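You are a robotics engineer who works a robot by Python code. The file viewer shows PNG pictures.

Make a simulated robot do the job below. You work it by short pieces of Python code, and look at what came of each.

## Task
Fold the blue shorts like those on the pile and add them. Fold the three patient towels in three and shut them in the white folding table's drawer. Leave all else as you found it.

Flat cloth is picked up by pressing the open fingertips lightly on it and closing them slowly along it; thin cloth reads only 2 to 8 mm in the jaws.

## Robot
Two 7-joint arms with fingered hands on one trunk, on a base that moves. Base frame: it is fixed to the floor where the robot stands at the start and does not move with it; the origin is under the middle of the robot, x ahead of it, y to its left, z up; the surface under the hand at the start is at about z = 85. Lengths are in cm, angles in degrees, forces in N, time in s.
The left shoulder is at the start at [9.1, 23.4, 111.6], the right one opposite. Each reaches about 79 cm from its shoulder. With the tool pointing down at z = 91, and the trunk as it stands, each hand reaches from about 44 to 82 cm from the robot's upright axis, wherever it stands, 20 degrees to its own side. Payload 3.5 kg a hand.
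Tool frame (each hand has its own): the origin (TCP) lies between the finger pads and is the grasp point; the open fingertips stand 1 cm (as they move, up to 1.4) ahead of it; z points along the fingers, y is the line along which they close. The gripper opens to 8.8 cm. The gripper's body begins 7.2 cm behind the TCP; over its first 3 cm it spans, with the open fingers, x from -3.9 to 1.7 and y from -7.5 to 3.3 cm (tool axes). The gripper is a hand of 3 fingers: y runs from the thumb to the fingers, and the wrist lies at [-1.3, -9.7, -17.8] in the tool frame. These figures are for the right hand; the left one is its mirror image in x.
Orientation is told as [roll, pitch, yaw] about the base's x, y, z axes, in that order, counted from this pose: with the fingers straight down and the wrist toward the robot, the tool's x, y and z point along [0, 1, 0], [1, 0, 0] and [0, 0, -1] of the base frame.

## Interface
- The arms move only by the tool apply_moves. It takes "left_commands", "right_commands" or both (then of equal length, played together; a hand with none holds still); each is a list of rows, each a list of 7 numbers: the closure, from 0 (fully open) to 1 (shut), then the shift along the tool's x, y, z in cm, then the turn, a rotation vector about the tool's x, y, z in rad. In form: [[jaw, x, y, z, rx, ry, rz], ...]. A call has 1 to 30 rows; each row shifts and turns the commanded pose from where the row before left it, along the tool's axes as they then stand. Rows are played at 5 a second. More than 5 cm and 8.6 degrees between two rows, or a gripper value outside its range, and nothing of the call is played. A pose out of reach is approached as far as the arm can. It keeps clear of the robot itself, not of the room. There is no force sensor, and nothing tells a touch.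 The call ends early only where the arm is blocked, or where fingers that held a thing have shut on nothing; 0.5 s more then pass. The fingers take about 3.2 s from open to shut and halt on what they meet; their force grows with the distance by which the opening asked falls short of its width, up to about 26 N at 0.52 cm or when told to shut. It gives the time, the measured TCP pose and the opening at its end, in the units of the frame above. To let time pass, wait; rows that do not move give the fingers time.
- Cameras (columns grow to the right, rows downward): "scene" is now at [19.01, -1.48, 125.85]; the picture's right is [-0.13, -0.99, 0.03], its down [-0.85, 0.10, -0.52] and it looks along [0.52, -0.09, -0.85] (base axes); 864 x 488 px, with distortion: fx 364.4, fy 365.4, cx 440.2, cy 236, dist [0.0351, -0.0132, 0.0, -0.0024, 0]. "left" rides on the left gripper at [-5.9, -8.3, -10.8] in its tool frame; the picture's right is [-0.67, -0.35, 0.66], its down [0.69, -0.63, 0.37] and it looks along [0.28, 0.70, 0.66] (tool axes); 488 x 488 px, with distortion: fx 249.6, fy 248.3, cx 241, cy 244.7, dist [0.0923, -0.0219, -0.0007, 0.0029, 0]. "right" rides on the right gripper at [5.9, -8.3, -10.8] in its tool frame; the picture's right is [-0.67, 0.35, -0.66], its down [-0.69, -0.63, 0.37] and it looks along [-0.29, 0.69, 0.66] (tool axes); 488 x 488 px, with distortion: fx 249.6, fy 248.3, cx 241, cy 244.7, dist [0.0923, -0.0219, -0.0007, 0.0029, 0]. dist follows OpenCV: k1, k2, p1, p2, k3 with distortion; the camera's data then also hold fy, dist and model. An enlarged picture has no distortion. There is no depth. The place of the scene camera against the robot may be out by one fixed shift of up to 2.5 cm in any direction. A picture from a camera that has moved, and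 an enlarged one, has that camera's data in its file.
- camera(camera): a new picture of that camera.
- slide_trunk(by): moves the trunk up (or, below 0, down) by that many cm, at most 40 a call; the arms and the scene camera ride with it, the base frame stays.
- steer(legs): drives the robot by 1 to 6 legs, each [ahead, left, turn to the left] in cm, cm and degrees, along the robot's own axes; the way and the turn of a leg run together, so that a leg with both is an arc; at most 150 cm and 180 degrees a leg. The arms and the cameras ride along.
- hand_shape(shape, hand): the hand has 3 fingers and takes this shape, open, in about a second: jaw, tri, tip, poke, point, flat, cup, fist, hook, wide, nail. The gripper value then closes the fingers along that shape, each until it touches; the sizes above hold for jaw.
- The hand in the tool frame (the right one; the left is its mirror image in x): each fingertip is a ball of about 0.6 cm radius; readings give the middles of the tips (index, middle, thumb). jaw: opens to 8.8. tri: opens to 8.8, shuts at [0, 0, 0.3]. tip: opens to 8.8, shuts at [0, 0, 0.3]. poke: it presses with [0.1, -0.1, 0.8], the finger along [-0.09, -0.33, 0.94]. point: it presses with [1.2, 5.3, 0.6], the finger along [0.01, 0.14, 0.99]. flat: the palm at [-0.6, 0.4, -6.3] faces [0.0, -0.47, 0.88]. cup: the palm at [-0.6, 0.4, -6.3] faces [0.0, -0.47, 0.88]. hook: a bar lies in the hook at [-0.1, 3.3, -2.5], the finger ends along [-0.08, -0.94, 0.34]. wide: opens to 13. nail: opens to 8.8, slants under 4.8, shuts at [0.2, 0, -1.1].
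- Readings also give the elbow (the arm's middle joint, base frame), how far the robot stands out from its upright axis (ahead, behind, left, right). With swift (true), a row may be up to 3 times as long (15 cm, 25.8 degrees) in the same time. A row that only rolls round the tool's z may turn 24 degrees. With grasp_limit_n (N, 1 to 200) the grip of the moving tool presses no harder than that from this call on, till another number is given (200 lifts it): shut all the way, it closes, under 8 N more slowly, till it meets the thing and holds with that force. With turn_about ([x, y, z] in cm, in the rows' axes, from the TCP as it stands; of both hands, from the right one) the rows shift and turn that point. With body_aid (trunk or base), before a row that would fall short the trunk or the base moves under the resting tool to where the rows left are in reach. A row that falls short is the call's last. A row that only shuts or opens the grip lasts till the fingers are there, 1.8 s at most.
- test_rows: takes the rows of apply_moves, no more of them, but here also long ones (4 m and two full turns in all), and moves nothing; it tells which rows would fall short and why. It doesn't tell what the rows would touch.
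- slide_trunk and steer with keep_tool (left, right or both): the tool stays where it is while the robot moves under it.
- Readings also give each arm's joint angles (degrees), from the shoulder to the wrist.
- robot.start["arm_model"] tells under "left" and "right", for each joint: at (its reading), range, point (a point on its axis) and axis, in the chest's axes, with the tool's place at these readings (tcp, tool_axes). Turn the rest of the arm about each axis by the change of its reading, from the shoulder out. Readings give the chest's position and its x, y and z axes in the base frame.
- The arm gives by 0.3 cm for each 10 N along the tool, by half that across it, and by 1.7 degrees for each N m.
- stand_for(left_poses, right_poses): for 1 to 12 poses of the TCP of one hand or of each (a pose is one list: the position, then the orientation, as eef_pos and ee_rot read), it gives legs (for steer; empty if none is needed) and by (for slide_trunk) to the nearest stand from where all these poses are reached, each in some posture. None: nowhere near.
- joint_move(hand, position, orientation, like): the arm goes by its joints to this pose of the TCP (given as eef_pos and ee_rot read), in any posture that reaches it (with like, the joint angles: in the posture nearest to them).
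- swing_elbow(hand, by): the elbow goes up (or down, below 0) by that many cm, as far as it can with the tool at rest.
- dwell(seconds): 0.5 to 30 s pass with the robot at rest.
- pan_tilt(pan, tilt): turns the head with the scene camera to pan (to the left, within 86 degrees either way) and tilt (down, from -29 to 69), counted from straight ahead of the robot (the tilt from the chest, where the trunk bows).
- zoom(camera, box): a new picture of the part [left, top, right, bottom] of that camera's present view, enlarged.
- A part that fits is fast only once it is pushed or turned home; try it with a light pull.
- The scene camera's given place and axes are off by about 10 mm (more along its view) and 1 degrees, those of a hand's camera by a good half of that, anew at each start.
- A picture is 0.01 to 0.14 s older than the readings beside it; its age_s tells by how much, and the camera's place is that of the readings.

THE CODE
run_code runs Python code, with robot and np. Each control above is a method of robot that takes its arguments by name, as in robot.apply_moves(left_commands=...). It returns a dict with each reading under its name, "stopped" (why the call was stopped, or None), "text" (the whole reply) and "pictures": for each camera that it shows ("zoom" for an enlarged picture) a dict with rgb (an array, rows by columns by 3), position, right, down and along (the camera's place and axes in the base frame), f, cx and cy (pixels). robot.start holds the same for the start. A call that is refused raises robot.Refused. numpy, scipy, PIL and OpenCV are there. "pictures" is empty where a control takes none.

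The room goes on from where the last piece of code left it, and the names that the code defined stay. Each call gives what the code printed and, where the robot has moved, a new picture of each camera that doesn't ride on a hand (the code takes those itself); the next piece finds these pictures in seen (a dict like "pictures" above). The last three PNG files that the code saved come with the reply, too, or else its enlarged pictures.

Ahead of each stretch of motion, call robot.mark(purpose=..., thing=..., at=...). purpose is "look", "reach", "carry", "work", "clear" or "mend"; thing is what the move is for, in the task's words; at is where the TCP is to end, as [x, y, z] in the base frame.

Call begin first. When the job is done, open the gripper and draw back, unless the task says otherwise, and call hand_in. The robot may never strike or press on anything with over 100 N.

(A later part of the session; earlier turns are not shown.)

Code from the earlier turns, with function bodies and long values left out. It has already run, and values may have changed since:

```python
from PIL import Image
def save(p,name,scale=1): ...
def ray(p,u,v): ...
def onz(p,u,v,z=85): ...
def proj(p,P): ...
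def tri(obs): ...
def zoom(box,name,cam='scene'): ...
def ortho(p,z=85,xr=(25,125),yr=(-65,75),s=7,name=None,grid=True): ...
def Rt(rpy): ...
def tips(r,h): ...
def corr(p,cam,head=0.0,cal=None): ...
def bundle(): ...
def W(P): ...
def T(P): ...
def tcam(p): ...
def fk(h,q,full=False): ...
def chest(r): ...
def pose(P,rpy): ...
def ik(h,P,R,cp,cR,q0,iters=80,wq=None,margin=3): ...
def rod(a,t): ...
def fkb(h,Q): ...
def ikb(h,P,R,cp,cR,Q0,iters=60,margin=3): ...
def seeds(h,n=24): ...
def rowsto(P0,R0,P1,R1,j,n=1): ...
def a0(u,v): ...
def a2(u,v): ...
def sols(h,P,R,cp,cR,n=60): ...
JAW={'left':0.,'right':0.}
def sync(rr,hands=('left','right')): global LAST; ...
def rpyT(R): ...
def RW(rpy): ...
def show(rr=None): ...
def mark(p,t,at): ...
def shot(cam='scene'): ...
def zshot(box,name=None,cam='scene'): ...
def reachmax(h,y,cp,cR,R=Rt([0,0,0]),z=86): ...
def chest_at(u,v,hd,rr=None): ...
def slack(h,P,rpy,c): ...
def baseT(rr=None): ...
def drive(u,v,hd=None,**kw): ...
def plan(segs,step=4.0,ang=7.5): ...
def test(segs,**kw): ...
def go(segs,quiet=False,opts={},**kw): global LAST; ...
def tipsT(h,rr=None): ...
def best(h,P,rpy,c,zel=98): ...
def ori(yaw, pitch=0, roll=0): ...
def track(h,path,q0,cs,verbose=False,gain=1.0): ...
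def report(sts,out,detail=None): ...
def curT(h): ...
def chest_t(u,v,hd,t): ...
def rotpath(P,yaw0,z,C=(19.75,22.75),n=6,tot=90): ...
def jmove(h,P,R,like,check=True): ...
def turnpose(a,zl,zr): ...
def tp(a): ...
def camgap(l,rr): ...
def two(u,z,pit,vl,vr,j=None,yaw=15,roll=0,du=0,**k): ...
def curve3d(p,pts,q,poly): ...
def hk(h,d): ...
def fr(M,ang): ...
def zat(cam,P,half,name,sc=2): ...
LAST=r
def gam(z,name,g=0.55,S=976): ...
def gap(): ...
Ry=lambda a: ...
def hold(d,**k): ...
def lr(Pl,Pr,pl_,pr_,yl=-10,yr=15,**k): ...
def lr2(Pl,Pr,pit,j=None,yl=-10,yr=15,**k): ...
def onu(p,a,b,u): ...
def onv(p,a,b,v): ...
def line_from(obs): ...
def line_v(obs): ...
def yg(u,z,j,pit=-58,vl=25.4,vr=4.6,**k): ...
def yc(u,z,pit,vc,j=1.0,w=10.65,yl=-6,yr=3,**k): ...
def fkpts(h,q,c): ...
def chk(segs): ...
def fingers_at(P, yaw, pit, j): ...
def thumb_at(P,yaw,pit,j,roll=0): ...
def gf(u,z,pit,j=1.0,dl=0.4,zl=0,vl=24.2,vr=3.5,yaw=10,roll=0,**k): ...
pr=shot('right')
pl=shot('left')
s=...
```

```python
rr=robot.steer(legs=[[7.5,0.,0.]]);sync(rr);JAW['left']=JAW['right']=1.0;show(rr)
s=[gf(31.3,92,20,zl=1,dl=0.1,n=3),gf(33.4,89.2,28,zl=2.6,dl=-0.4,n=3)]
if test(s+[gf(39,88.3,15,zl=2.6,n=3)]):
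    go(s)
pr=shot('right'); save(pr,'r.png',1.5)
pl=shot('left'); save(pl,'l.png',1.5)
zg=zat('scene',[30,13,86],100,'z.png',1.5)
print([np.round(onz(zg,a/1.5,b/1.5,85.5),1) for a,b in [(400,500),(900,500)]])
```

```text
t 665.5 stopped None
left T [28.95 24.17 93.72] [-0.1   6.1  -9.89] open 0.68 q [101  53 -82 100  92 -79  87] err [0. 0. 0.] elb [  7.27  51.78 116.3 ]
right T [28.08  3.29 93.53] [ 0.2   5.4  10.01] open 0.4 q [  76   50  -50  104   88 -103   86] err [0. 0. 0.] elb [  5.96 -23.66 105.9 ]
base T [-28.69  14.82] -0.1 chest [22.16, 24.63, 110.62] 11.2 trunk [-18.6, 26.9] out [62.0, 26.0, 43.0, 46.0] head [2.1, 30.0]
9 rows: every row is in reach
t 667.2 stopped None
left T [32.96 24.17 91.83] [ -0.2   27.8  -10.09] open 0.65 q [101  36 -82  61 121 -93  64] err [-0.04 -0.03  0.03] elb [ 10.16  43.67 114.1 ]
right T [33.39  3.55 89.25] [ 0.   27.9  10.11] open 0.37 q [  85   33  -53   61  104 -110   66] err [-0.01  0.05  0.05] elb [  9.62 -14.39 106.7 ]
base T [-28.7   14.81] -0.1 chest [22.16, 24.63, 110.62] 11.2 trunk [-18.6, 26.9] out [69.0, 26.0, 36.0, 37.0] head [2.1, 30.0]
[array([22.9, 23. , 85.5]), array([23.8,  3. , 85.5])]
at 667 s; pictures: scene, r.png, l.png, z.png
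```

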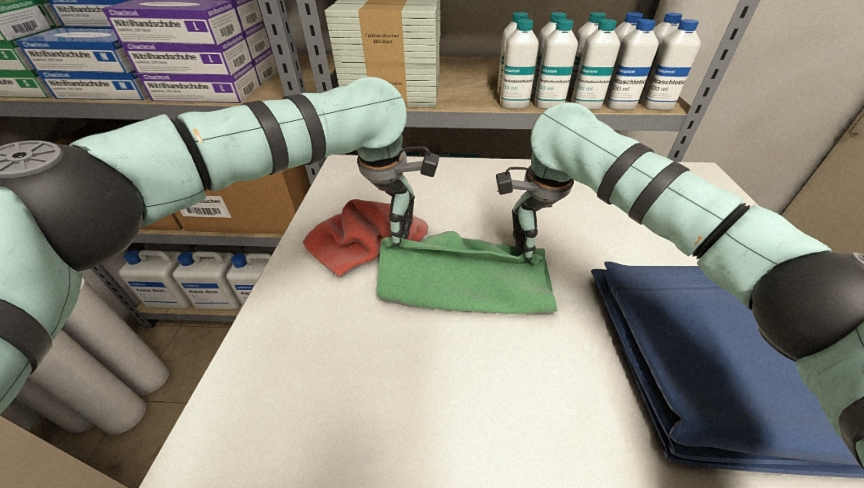

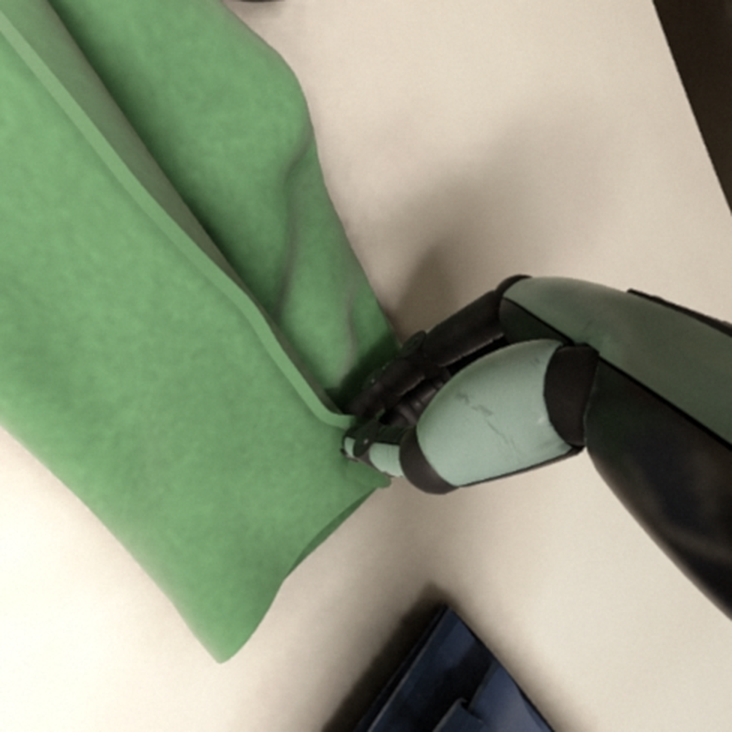

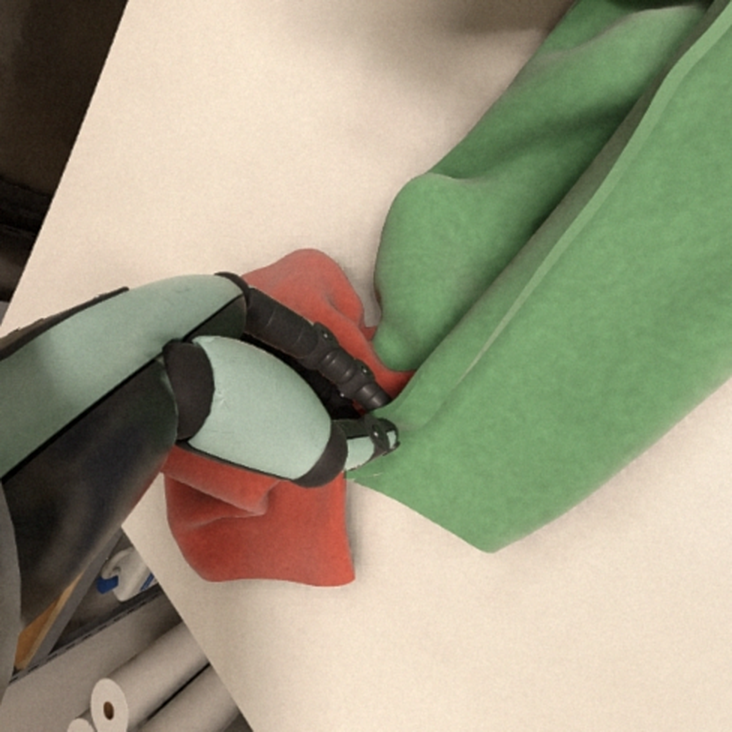

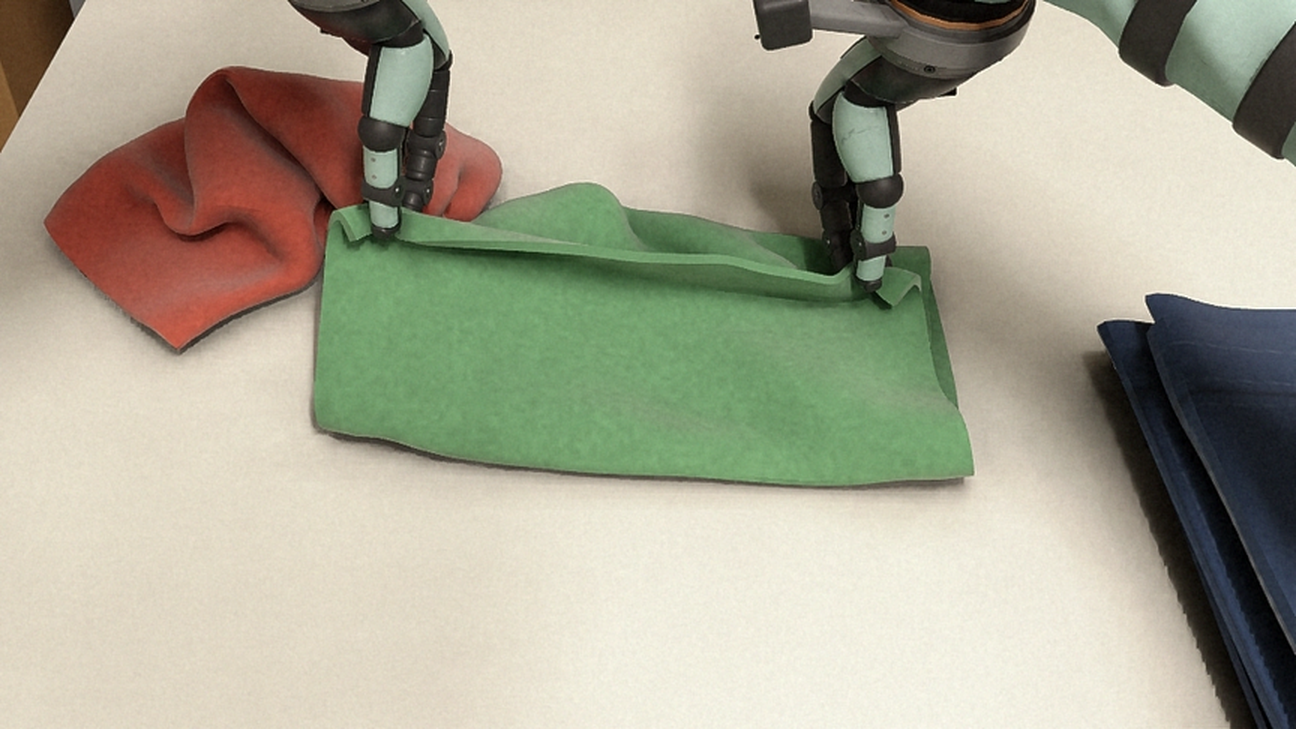

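```python
print([np.round(onz(zg,a/1.5,b/1.5,85.6),1) for a,b in [(322,430),(450,456),(600,474),(830,486),(972,476)]])
print('far',[np.round(onz(zg,a/1.5,b/1.5,86.2),1) for a,b in [(930,248),(780,236)]],[np.round(onz(pl,a/1.5,b/1.5,86),1) for a,b in [(375,280),(440,165),(570,10),(490,551)]],[np.round(onz(pr,a/1.5,b/1.5,86),1) for a,b in [(395,340),(320,170),(300,80),(222,661)]])
```

```text
[array([26.2, 26.7, 85.6]), array([25.1, 21.2, 85.6]), array([24.5, 15.1, 85.6]), array([24.3,  5.8, 85.6]), array([25. , -0. , 85.6])]
far [array([37.9, -0.4, 86.2]), array([38.4,  6.6, 86.2])] [array([39.4, 19.8, 86. ]), array([39.9, 13.3, 86. ]), array([38.6,  5.9, 86. ]), array([26.6, 27.1, 86. ])] [array([38.5,  4.8, 86. ]), array([39.9, 13.2, 86. ]), array([41.4, 16.6, 86. ]), array([24.5, -0.6, 86. ])]
at 667 s; pictures: none, as the robot has not moved
```

```python
s=[gf(34.2,88.7,28,zl=2.5,dl=-0.6,n=2),gf(35.2,88.8,22,j=0.7,zl=2.5,dl=-0.6,n=5),gf(38.5,88.9,10,j=0.7,zl=2.5,dl=-0.6,n=4),gf(42,89.5,3,j=0.7,zl=2.4,dl=-0.6,n=3),gf(42,95,0,j=0.6,zl=1,dl=-0.6,n=2)]
if test(s):
    go(s)
pr=shot('right'); save(pr,'r.png',1.5)
pl=shot('left'); save(pl,'l.png',1.5)
zg=zat('scene',[32,15,86],100,'z.png',1.5)
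```

```text
16 rows: every row is in reach
t 671.7 stopped None
left T [41.32 24.25 96.07] [  0.1   -0.1  -10.09] open 3.5 q [101  41 -80  66  92 -69  63] err [-0.08  0.05  0.07] elb [  9.58  45.9  115.1 ]
right T [41.9   3.66 95.13] [ 0.   -0.1  10.11] open 3.35 q [ 85  36 -49  66  78 -85  58] err [-0.1   0.16  0.13] elb [  9.39 -16.03 107.4 ]
base T [-28.7   14.81] -0.1 chest [22.21, 24.63, 110.6] 11.3 trunk [-18.6, 26.9] out [76.0, 26.0, 38.0, 39.0] head [2.1, 30.0]
at 672 s; pictures: scene, r.png, l.png, z.png
```

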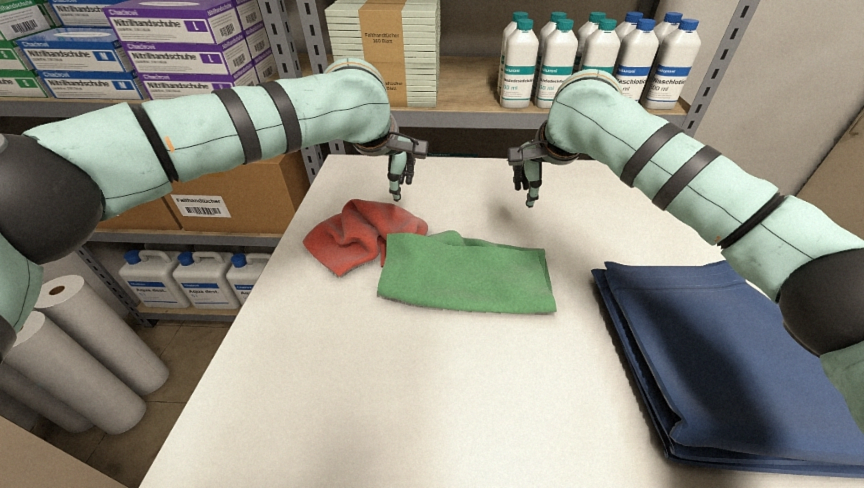

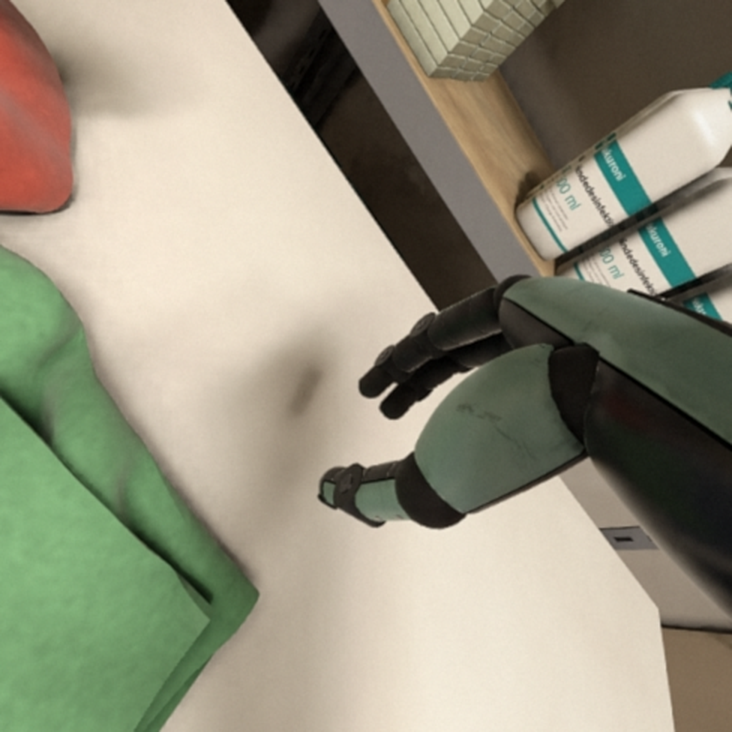

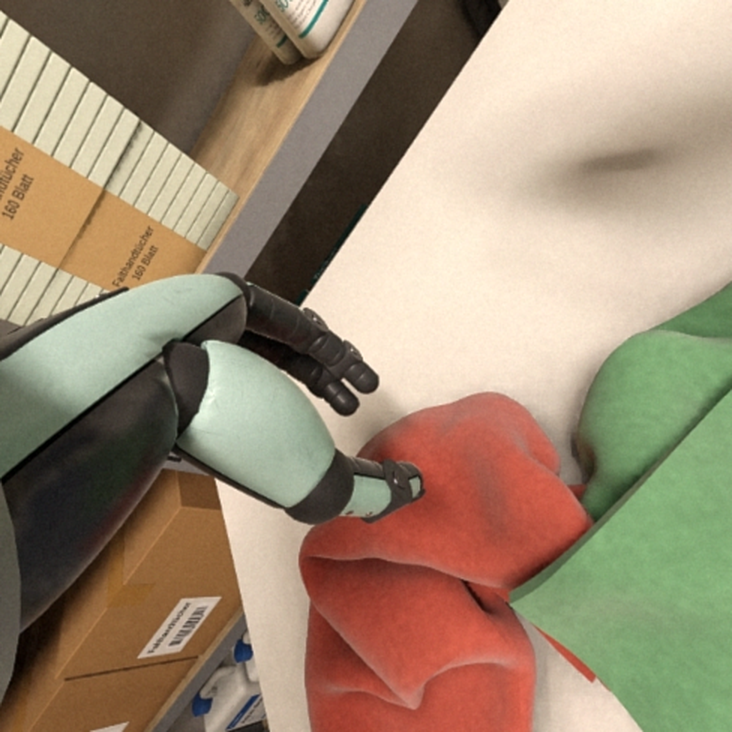

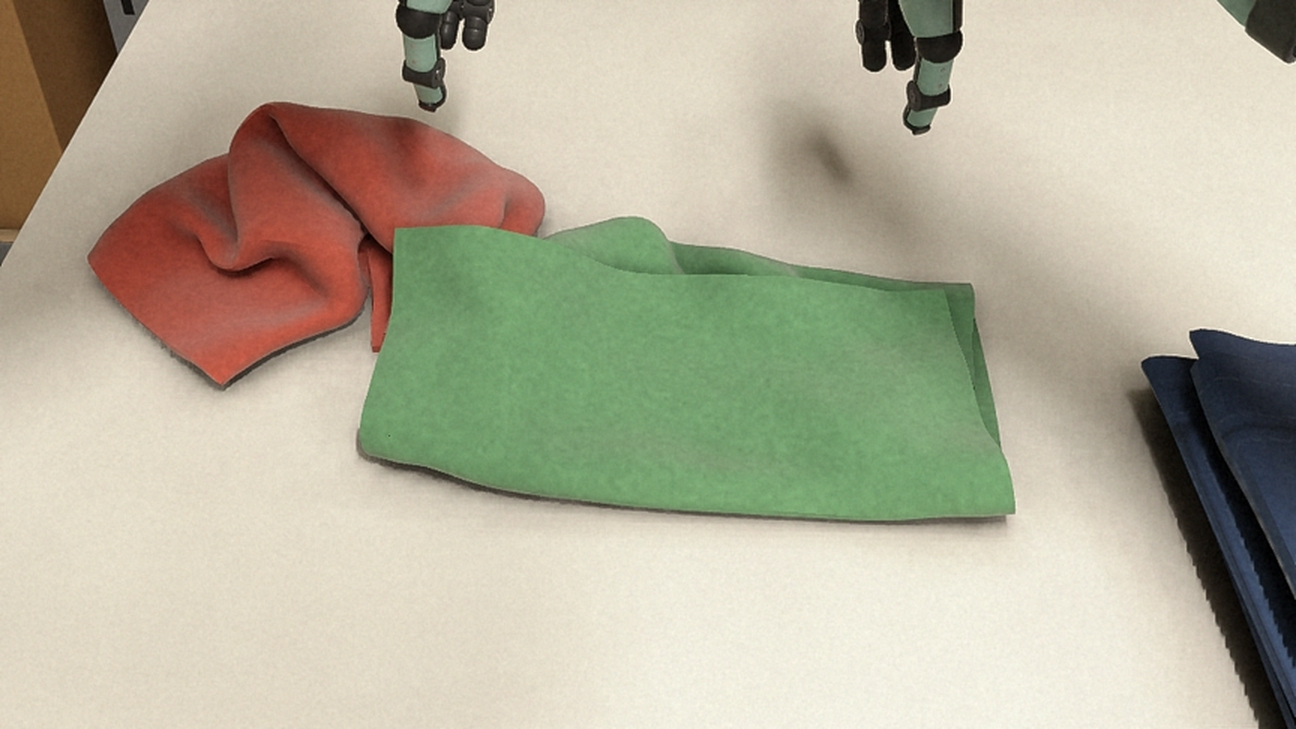

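```python
zr_=zat('scene',[39,34,86.5],42,'z.png',1.5)
ortho(zg,86,(20,56),(-5,46),18,'o.png')
zl=zshot([170,250,410,488],None,'left');save(zl,'zl.png',2)
```

```text
at 672 s; pictures: z.png, o.png, zl.png
```

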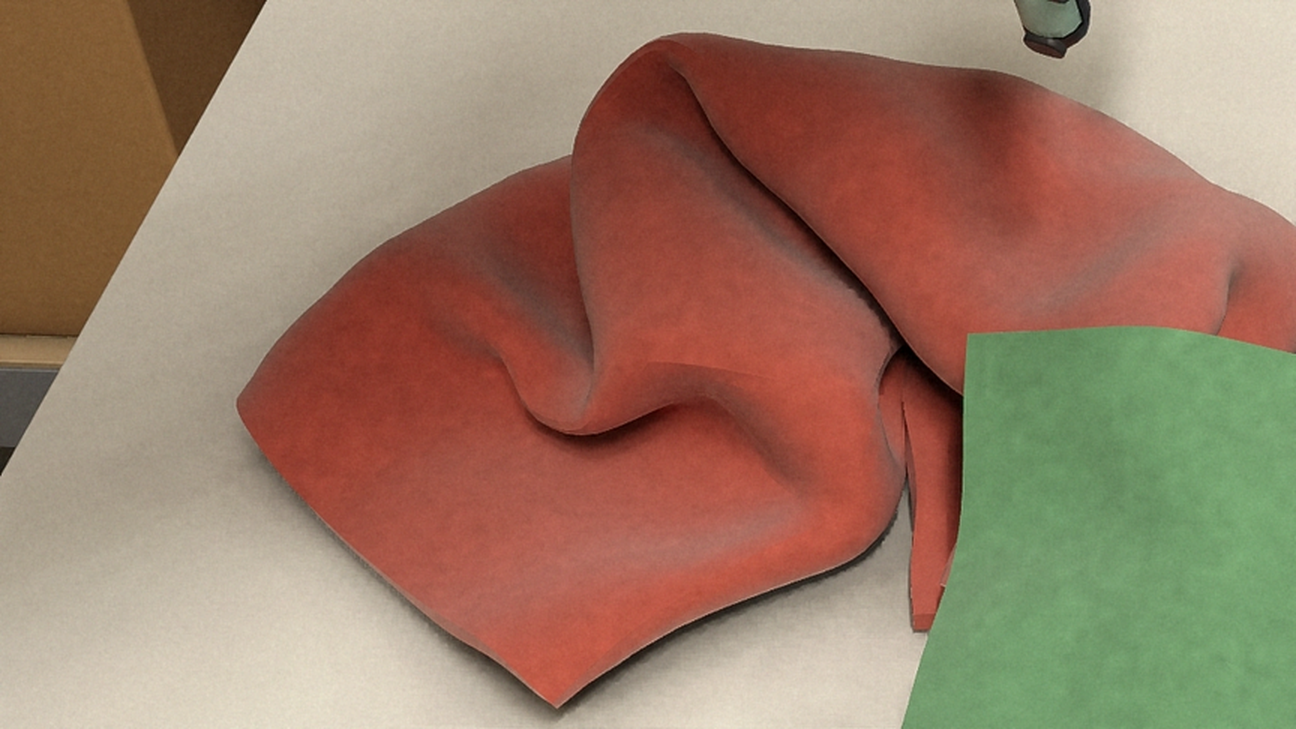

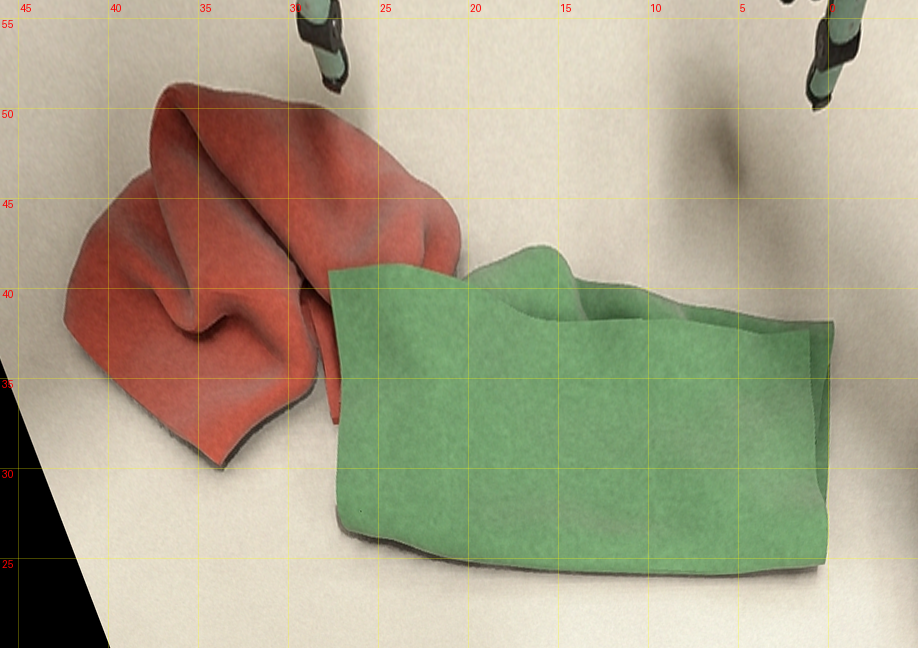

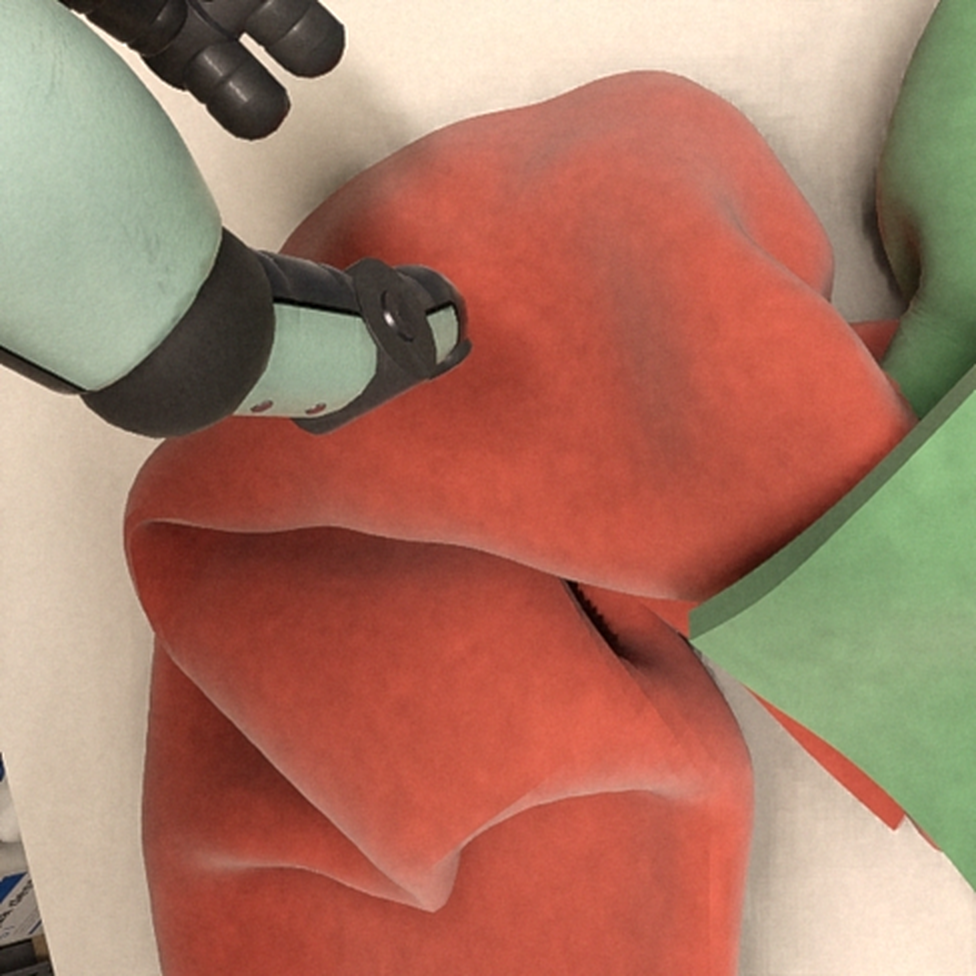

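```python
mark('reach','red patient towel',[34,38,87.5])
s=[dict(l=([36,35,97],ori(-25,-18),0.45),r=([36,7,95],ori(0,0),0.3),n=4),dict(l=([30.5,41.5,90.5],ori(-43,-42),0.35),r=([31,10,93],ori(-15,-3),0.15),n=5)]
chk(s)
if test(s):
    go(s)
    pl=shot('left'); save(pl,'l.png',2)
```

```text
l [41.4 24.2 96. ] e0.0 m62 elb [ 10.  45. 115.] wr [ 32.  27. 114.]
l [36 35 97] e0.0 m45 elb [  1.  61. 114.] wr [ 23.  42. 111.]
l [30.5 41.5 90.5] e0.0 m41 elb [ -6.  66. 111.] wr [17. 55. 97.]
r [42.   3.5 95. ] e0.0 m58 elb [ 10. -16. 107.] wr [ 33.   1. 113.]
r [36  7 95] e0.0 m60 elb [  9. -17. 107.] wr [ 26.   6. 113.]
r [31 10 93] e0.0 m45 elb [ 10. -15. 106.] wr [ 20.  12. 110.]
9 rows: every row is in reach
t 674.7 stopped None
left T [30.4  41.44 90.59] [ -0.1  -42.   -42.89] open 5.52 q [ 70  84 -83 100  50  25  23] err [-0.1  -0.06  0.09] elb [ -5.96  65.74 111.6 ]
right T [30.96 10.13 93.05] [  0.1   -3.1  -15.19] open 7.63 q [  85   34  -60   94   80 -120  124] err [-0.04  0.13  0.05] elb [  9.45 -14.86 106.3 ]
base T [-28.7   14.81] -0.1 chest [22.14, 24.77, 110.61] 11.2 trunk [-18.6, 26.9] out [65.0, 26.0, 58.0, 36.0] head [2.1, 30.0]
at 675 s; pictures: scene, l.png
```

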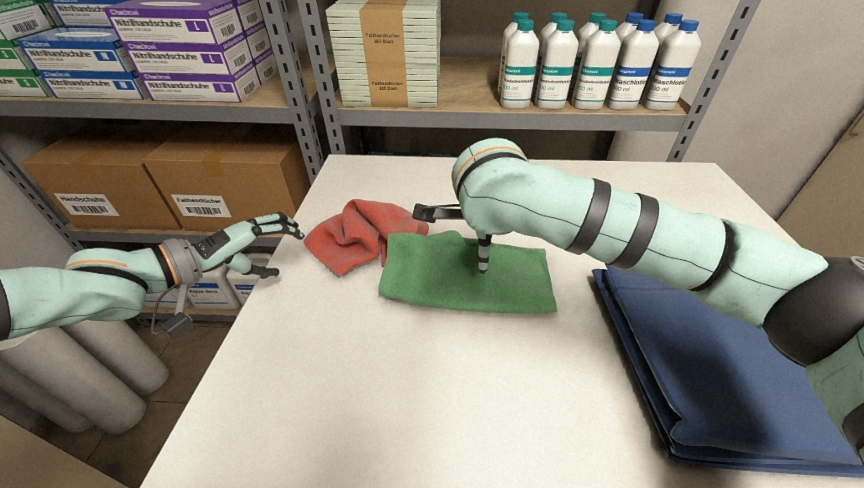

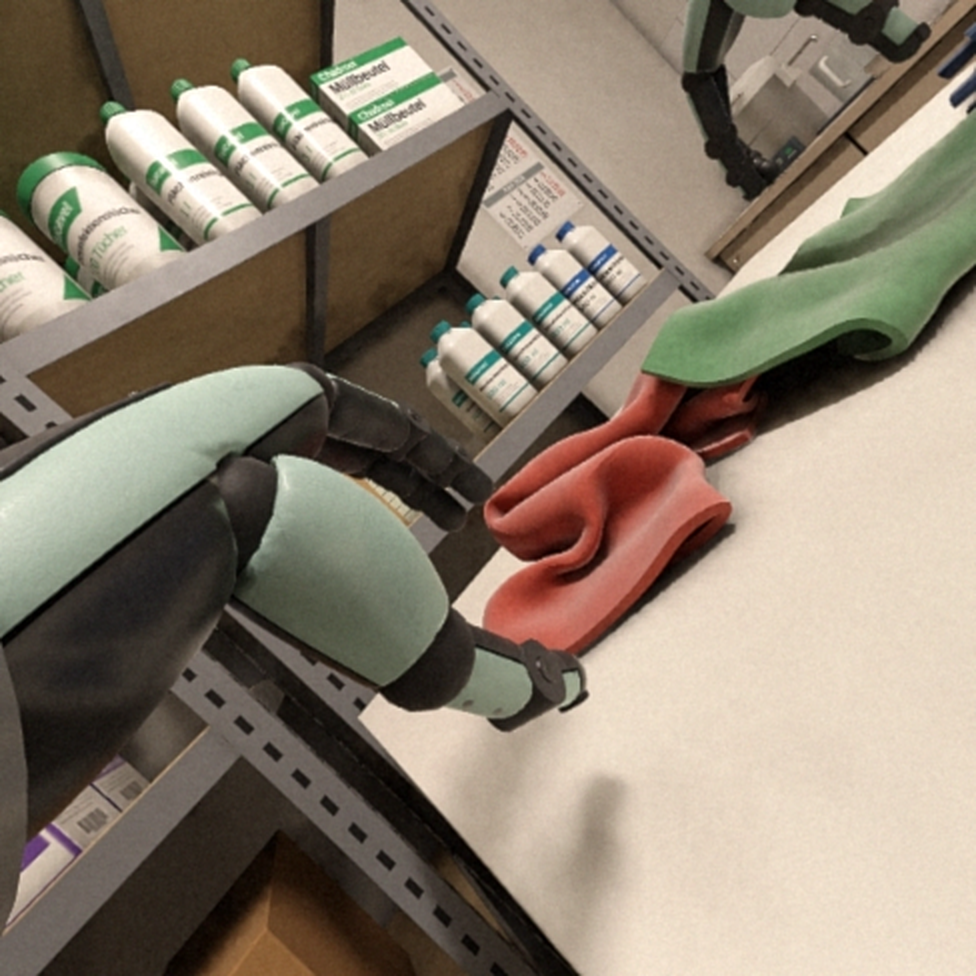

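```python
zl=zshot([235,190,395,350],None,'left');im=zl['rgb'].astype(float)/255;Image.fromarray((im**0.7*255).astype(np.uint8)).resize((976,976),Image.LANCZOS).save('zl.png')
zr_=zat('scene',[39,34,86.5],42,'z.png',1.5)
pts=np.array([(556,706),(520,672),(470,638),(400,590),(330,525),(270,458)])/1.5
poly=np.array([(729,505),(700,515),(670,550),(640,590),(610,620),(580,650)])/2
print(np.round(curve3d(zr_,pts,pl,poly),2))
```

```text
[[30.23 33.94 85.95  0.09]
 [30.57 34.61 86.37  0.01]
 [31.47 35.81 86.28  0.01]
 [33.08 37.71 85.82  0.01]
 [35.06 39.75 85.54  0.02]
 [34.96 40.32 86.39  0.87]]
at 675 s; pictures: zl.png, z.png
```

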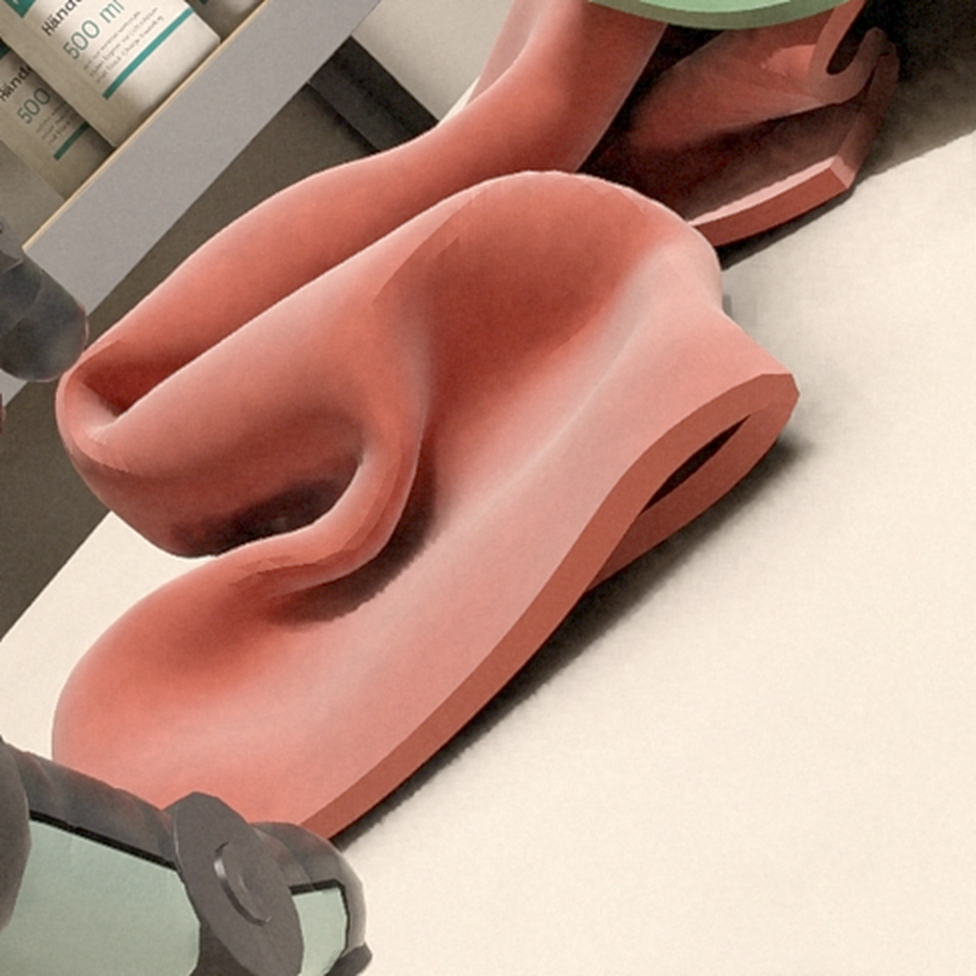

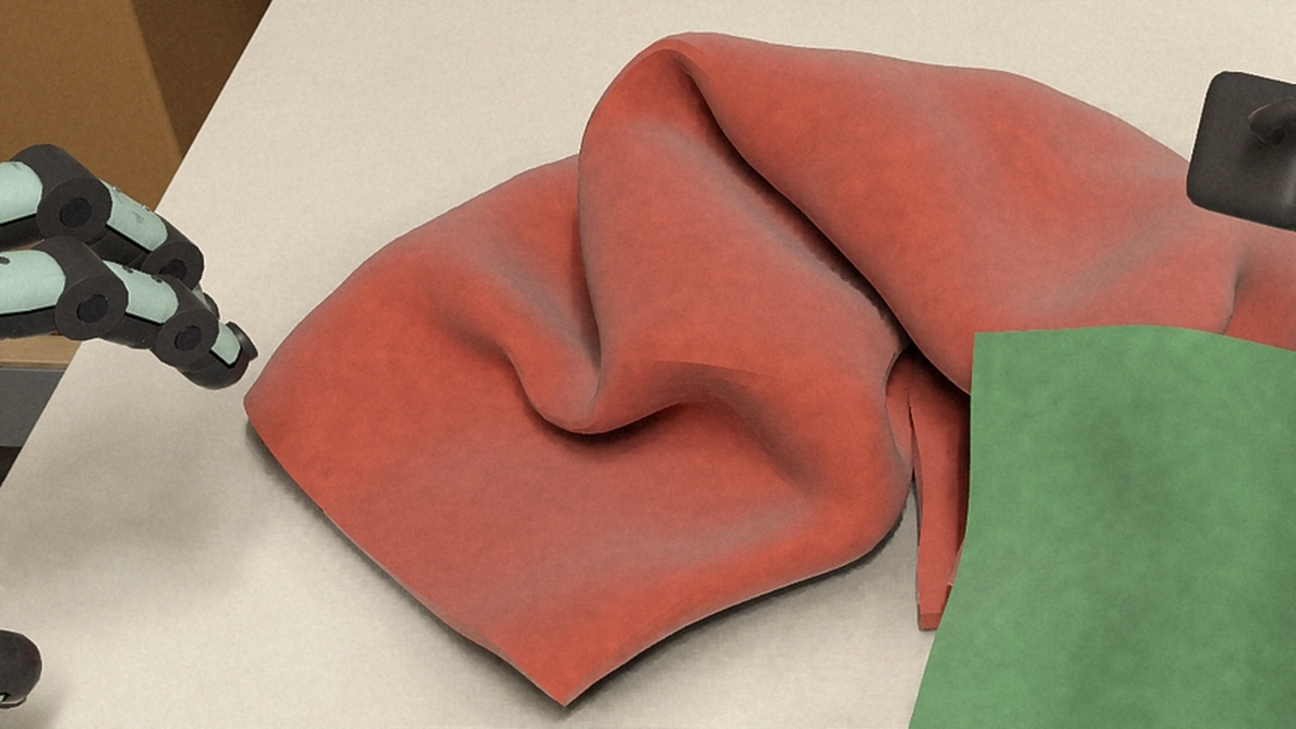

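```python
s=[dict(l=thumb_at([30.6,38.6,85.7],-43,-45,0.45),n=3),dict(l=thumb_at([32.6,36.7,85.7],-43,-47,0.48),n=4),dict(l=thumb_at([33.7,35.8,86.5],-43,-48,0.55),n=3)]
chk(s)
if test(s):
    go(s)
    print(tipsT('left'))
    zl=zshot([180,200,380,400],None,'left');im=zl['rgb'].astype(float)/255;Image.fromarray((im**0.7*255).astype(np.uint8)).resize((976,976),Image.LANCZOS).save('zl.png')
    zr_=zat('scene',[36,36,86.5],42,'z.png',1.5)
```

```text
l [30.5 41.5 90.5] e0.0 m45 elb [ -5.  66. 111.] wr [17. 55. 97.]
l [32.1 37.2 88. ] e0.0 m46 elb [ -3.  64. 107.] wr [19. 51. 94.]
l [34.  35.4 88. ] e0.0 m50 elb [ -2.  63. 106.] wr [20. 50. 93.]
l [34.9 34.7 88.6] e0.0 m53 elb [ -1.  62. 105.] wr [21. 49. 93.]
10 rows: every row is in reach
t 677.0 stopped None
left T [34.82 34.69 88.64] [ -0.1  -47.8  -42.89] open 3.94 q [ 64  69 -74  91  57  22  11] err [-0.06 -0.01  0.05] elb [ -1.59  62.36 105.5 ]
right T [30.98 10.16 93.03] [  0.1   -3.1  -15.19] open 7.63 q [  85   34  -60   94   80 -120  124] err [-0.02  0.16  0.03] elb [  9.55 -14.84 106.3 ]
base T [-28.7   14.81] -0.1 chest [22.16, 24.76, 110.61] 11.2 trunk [-18.6, 26.9] out [67.0, 26.0, 54.0, 36.0] head [2.1, 30.0]
[[35.83 33.08 90.35]
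 [36.81 34.08 90.33]
 [33.66 35.75 86.67]]
at 677 s; pictures: scene, zl.png, z.png
```

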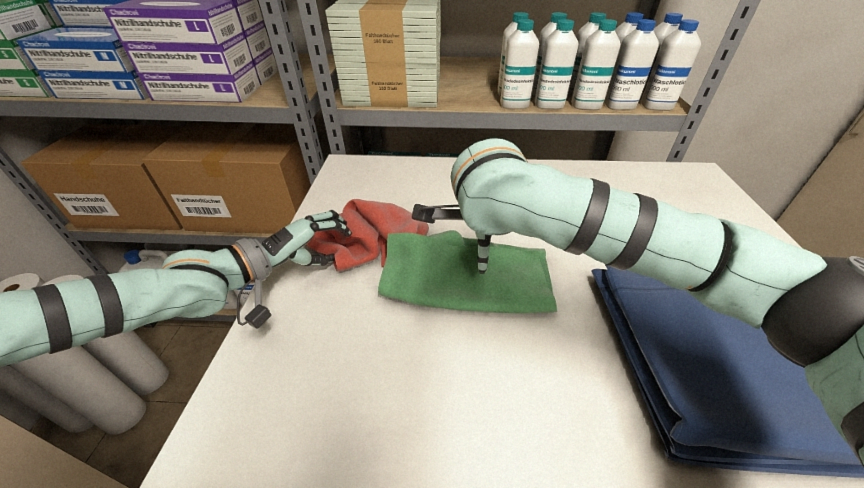

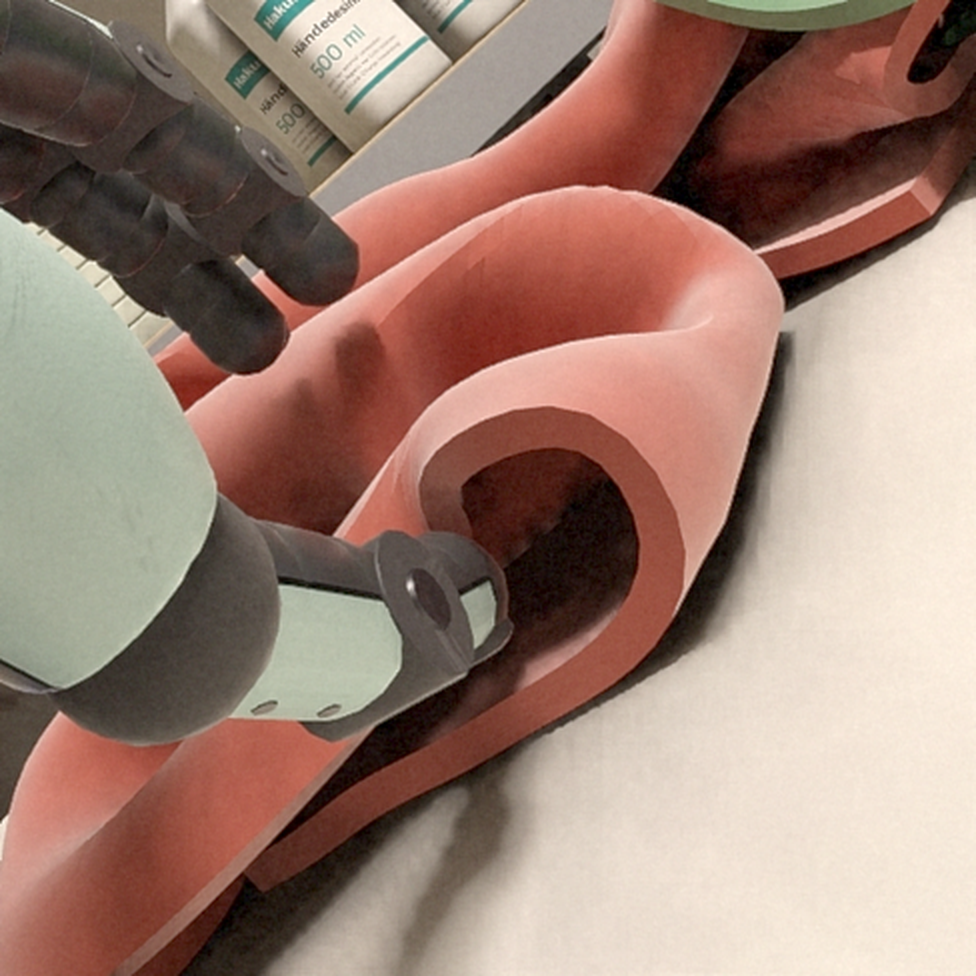

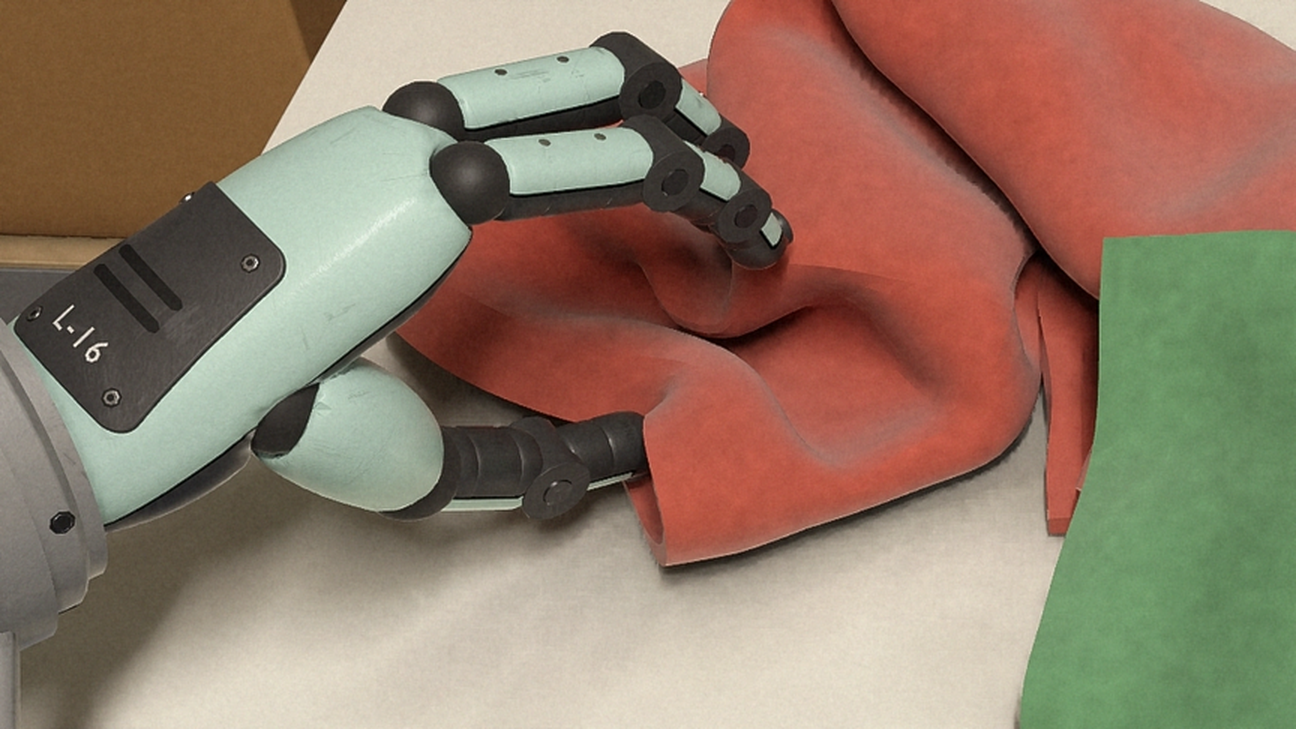

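```python
print('top',tri([(zl,540/2,410/2),(zr_,646/1.5,440/1.5)]))
print('right',tri([(zl,682/2,560/2),(zr_,665/1.5,562/1.5)]))
print('under',np.round(onz(zl,470/2,745/2,85.45),2),'C2',np.round(onz(zl,250/2,872/2,85.45),2), 'under edge scene',np.round(onz(zr_,628/1.5,482/1.5,85.45),2))
print('mouth centre',[np.round(onz(zl,540/2,570/2,z),2) for z in (86.3,86.6,86.9)])
```

```text
top (array([32.15, 34.54, 87.95]), [np.float64(0.37403688667256535), np.float64(0.3740368866725583)])
right (array([31.42, 34.62, 85.94]), [np.float64(0.06300695570460917), np.float64(0.06300695570460366)])
under [34.7  36.31 85.45] C2 [38.54 38.43 85.45] under edge scene [33.88 36.05 85.45]
mouth centre [array([33.65, 34.77, 86.3 ]), array([32.57, 35.23, 86.6 ]), array([31.49, 35.68, 86.9 ])]
at 677 s; pictures: none, as the robot has not moved
```

```python
s=[dict(l=thumb_at([32.4,35.6,86.6],-48,-48,0.55),n=2),dict(l=thumb_at([33.8,33.5,86.7],-52,-48,0.58),n=3)]
go(s,quiet=True)
zl=zshot([180,200,380,400],None,'left');im=zl['rgb'].astype(float)/255;Image.fromarray((im**0.7*255).astype(np.uint8)).resize((976,976),Image.LANCZOS).save('zl.png')
zr_=zat('scene',[36,36,86.5],42,'z.png',1.5)
```

```text
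at 678 s; pictures: scene, zl.png, z.png
```

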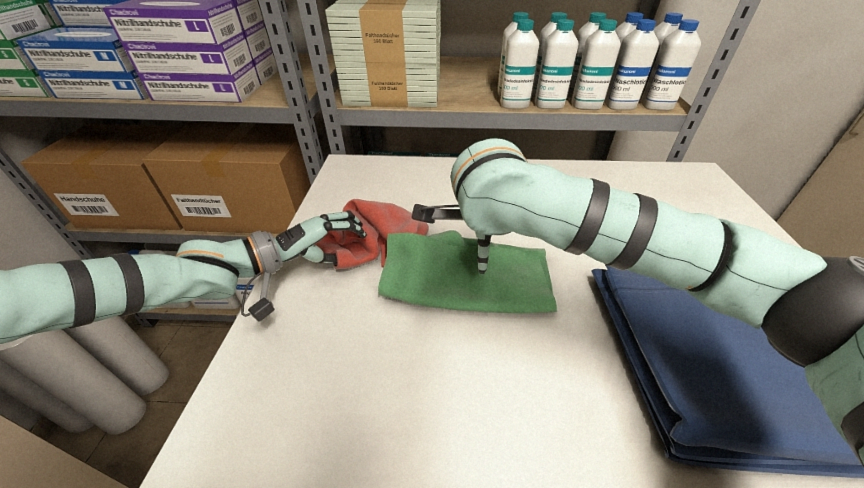

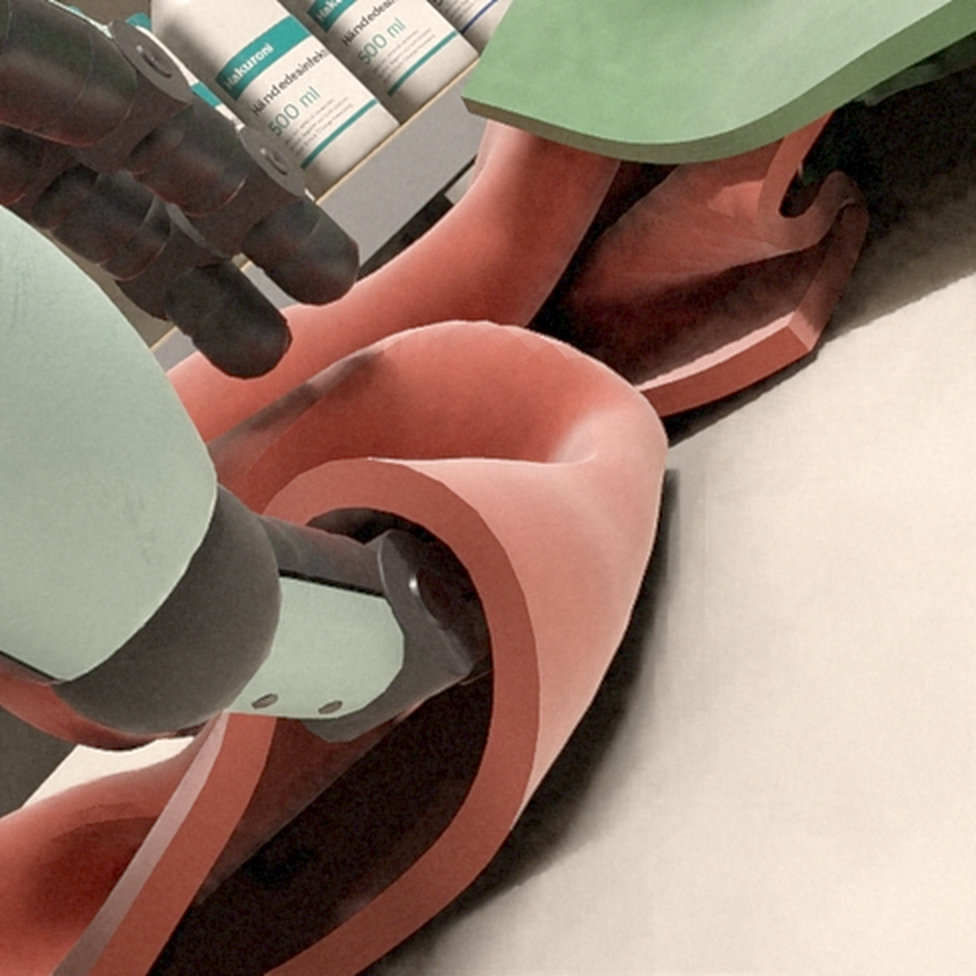

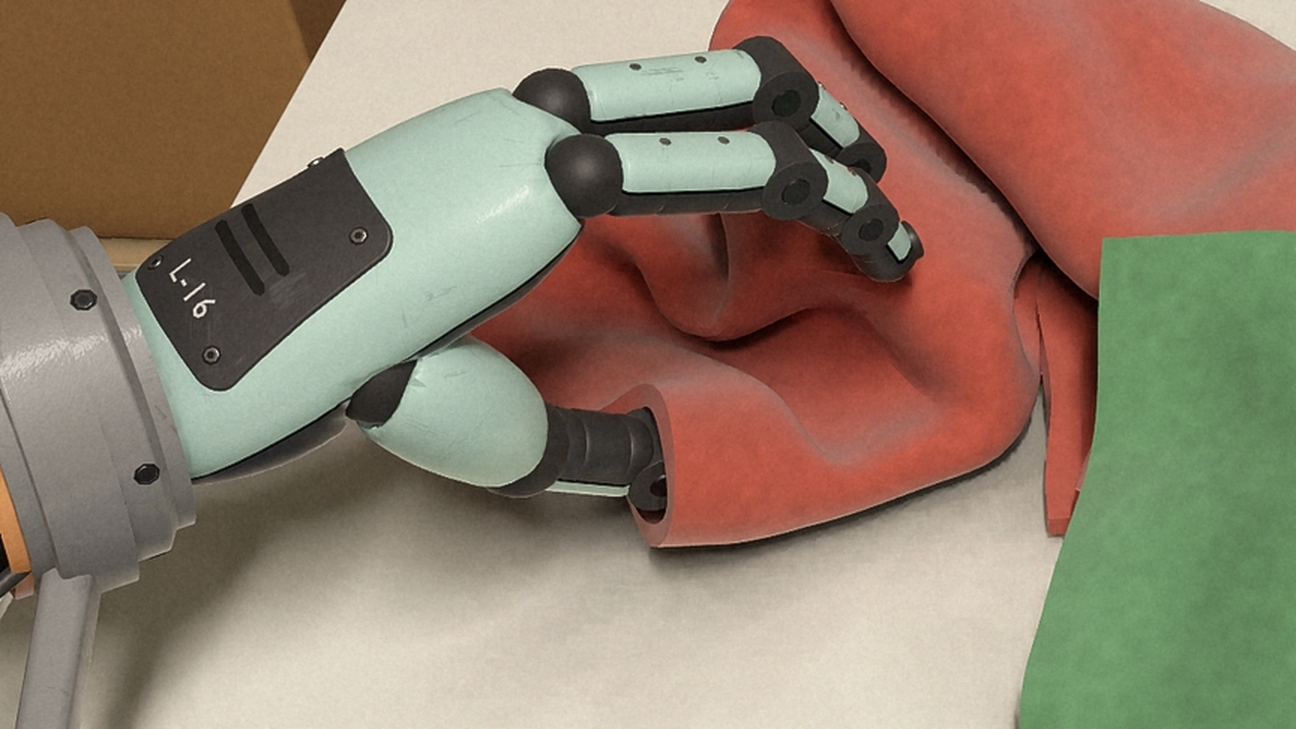

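```python
go([dict(l=thumb_at([33.7,33.6,87.3],-52,-48,1.0),n=8),dict(l=(None,None,1.0),n=2)],opts=dict(grasp_limit_n=12),quiet=True)
print(LAST['left_opening'],LAST['stopped'])
mark('work','red patient towel',[18,41,103])
s=[dict(l=([31,36,93],ori(-50,-42),1.0),n=3),dict(l=([24,40,99],ori(-46,-35),1.0),n=4),dict(l=([18,41,103],ori(-42,-30),1.0),n=4)]
chk(s)
if test(s):
    go(s)
    p=shot('scene');save(p,'s.png',1.5)
    pl=shot('left');save(pl,'l.png',1.5)
    pr=shot('right');save(pr,'r.png',1.5)
```

```text
0.0 None
l [33.9 33.3 88. ] e0.0 m59 elb [  1.  61. 107.] wr [23. 50. 93.]
l [31 36 93] e0.0 m45 elb [ -3.  64. 113.] wr [ 20.  51. 100.]
l [24 40 99] e0.0 m26 elb [-11.  67. 119.] wr [ 12.  54. 108.]
l [ 18  41 103] e0.1 m13 elb [-18.  68. 119.] wr [  6.  54. 114.]
11 rows: every row is in reach
t 683.8 stopped None
left T [ 17.95  40.98 103.04] [ -0.1  -30.2  -41.99] open 0.0 q [ 138  115 -133  131  -64   15  151] err [-0.05 -0.02  0.04] elb [-18.71  67.82 119.  ]
right T [30.93 10.16 93.05] [  0.1   -3.1  -15.19] open 7.63 q [  84   34  -60   94   80 -119  124] err [-0.07  0.16  0.05] elb [  9.55 -14.84 106.3 ]
base T [-28.69  14.82] -0.1 chest [22.05, 24.83, 110.61] 11.2 trunk [-18.6, 26.9] out [65.0, 26.0, 60.0, 36.0] head [2.1, 30.0]
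at 685 s; pictures: scene, s.png, l.png, r.png
```

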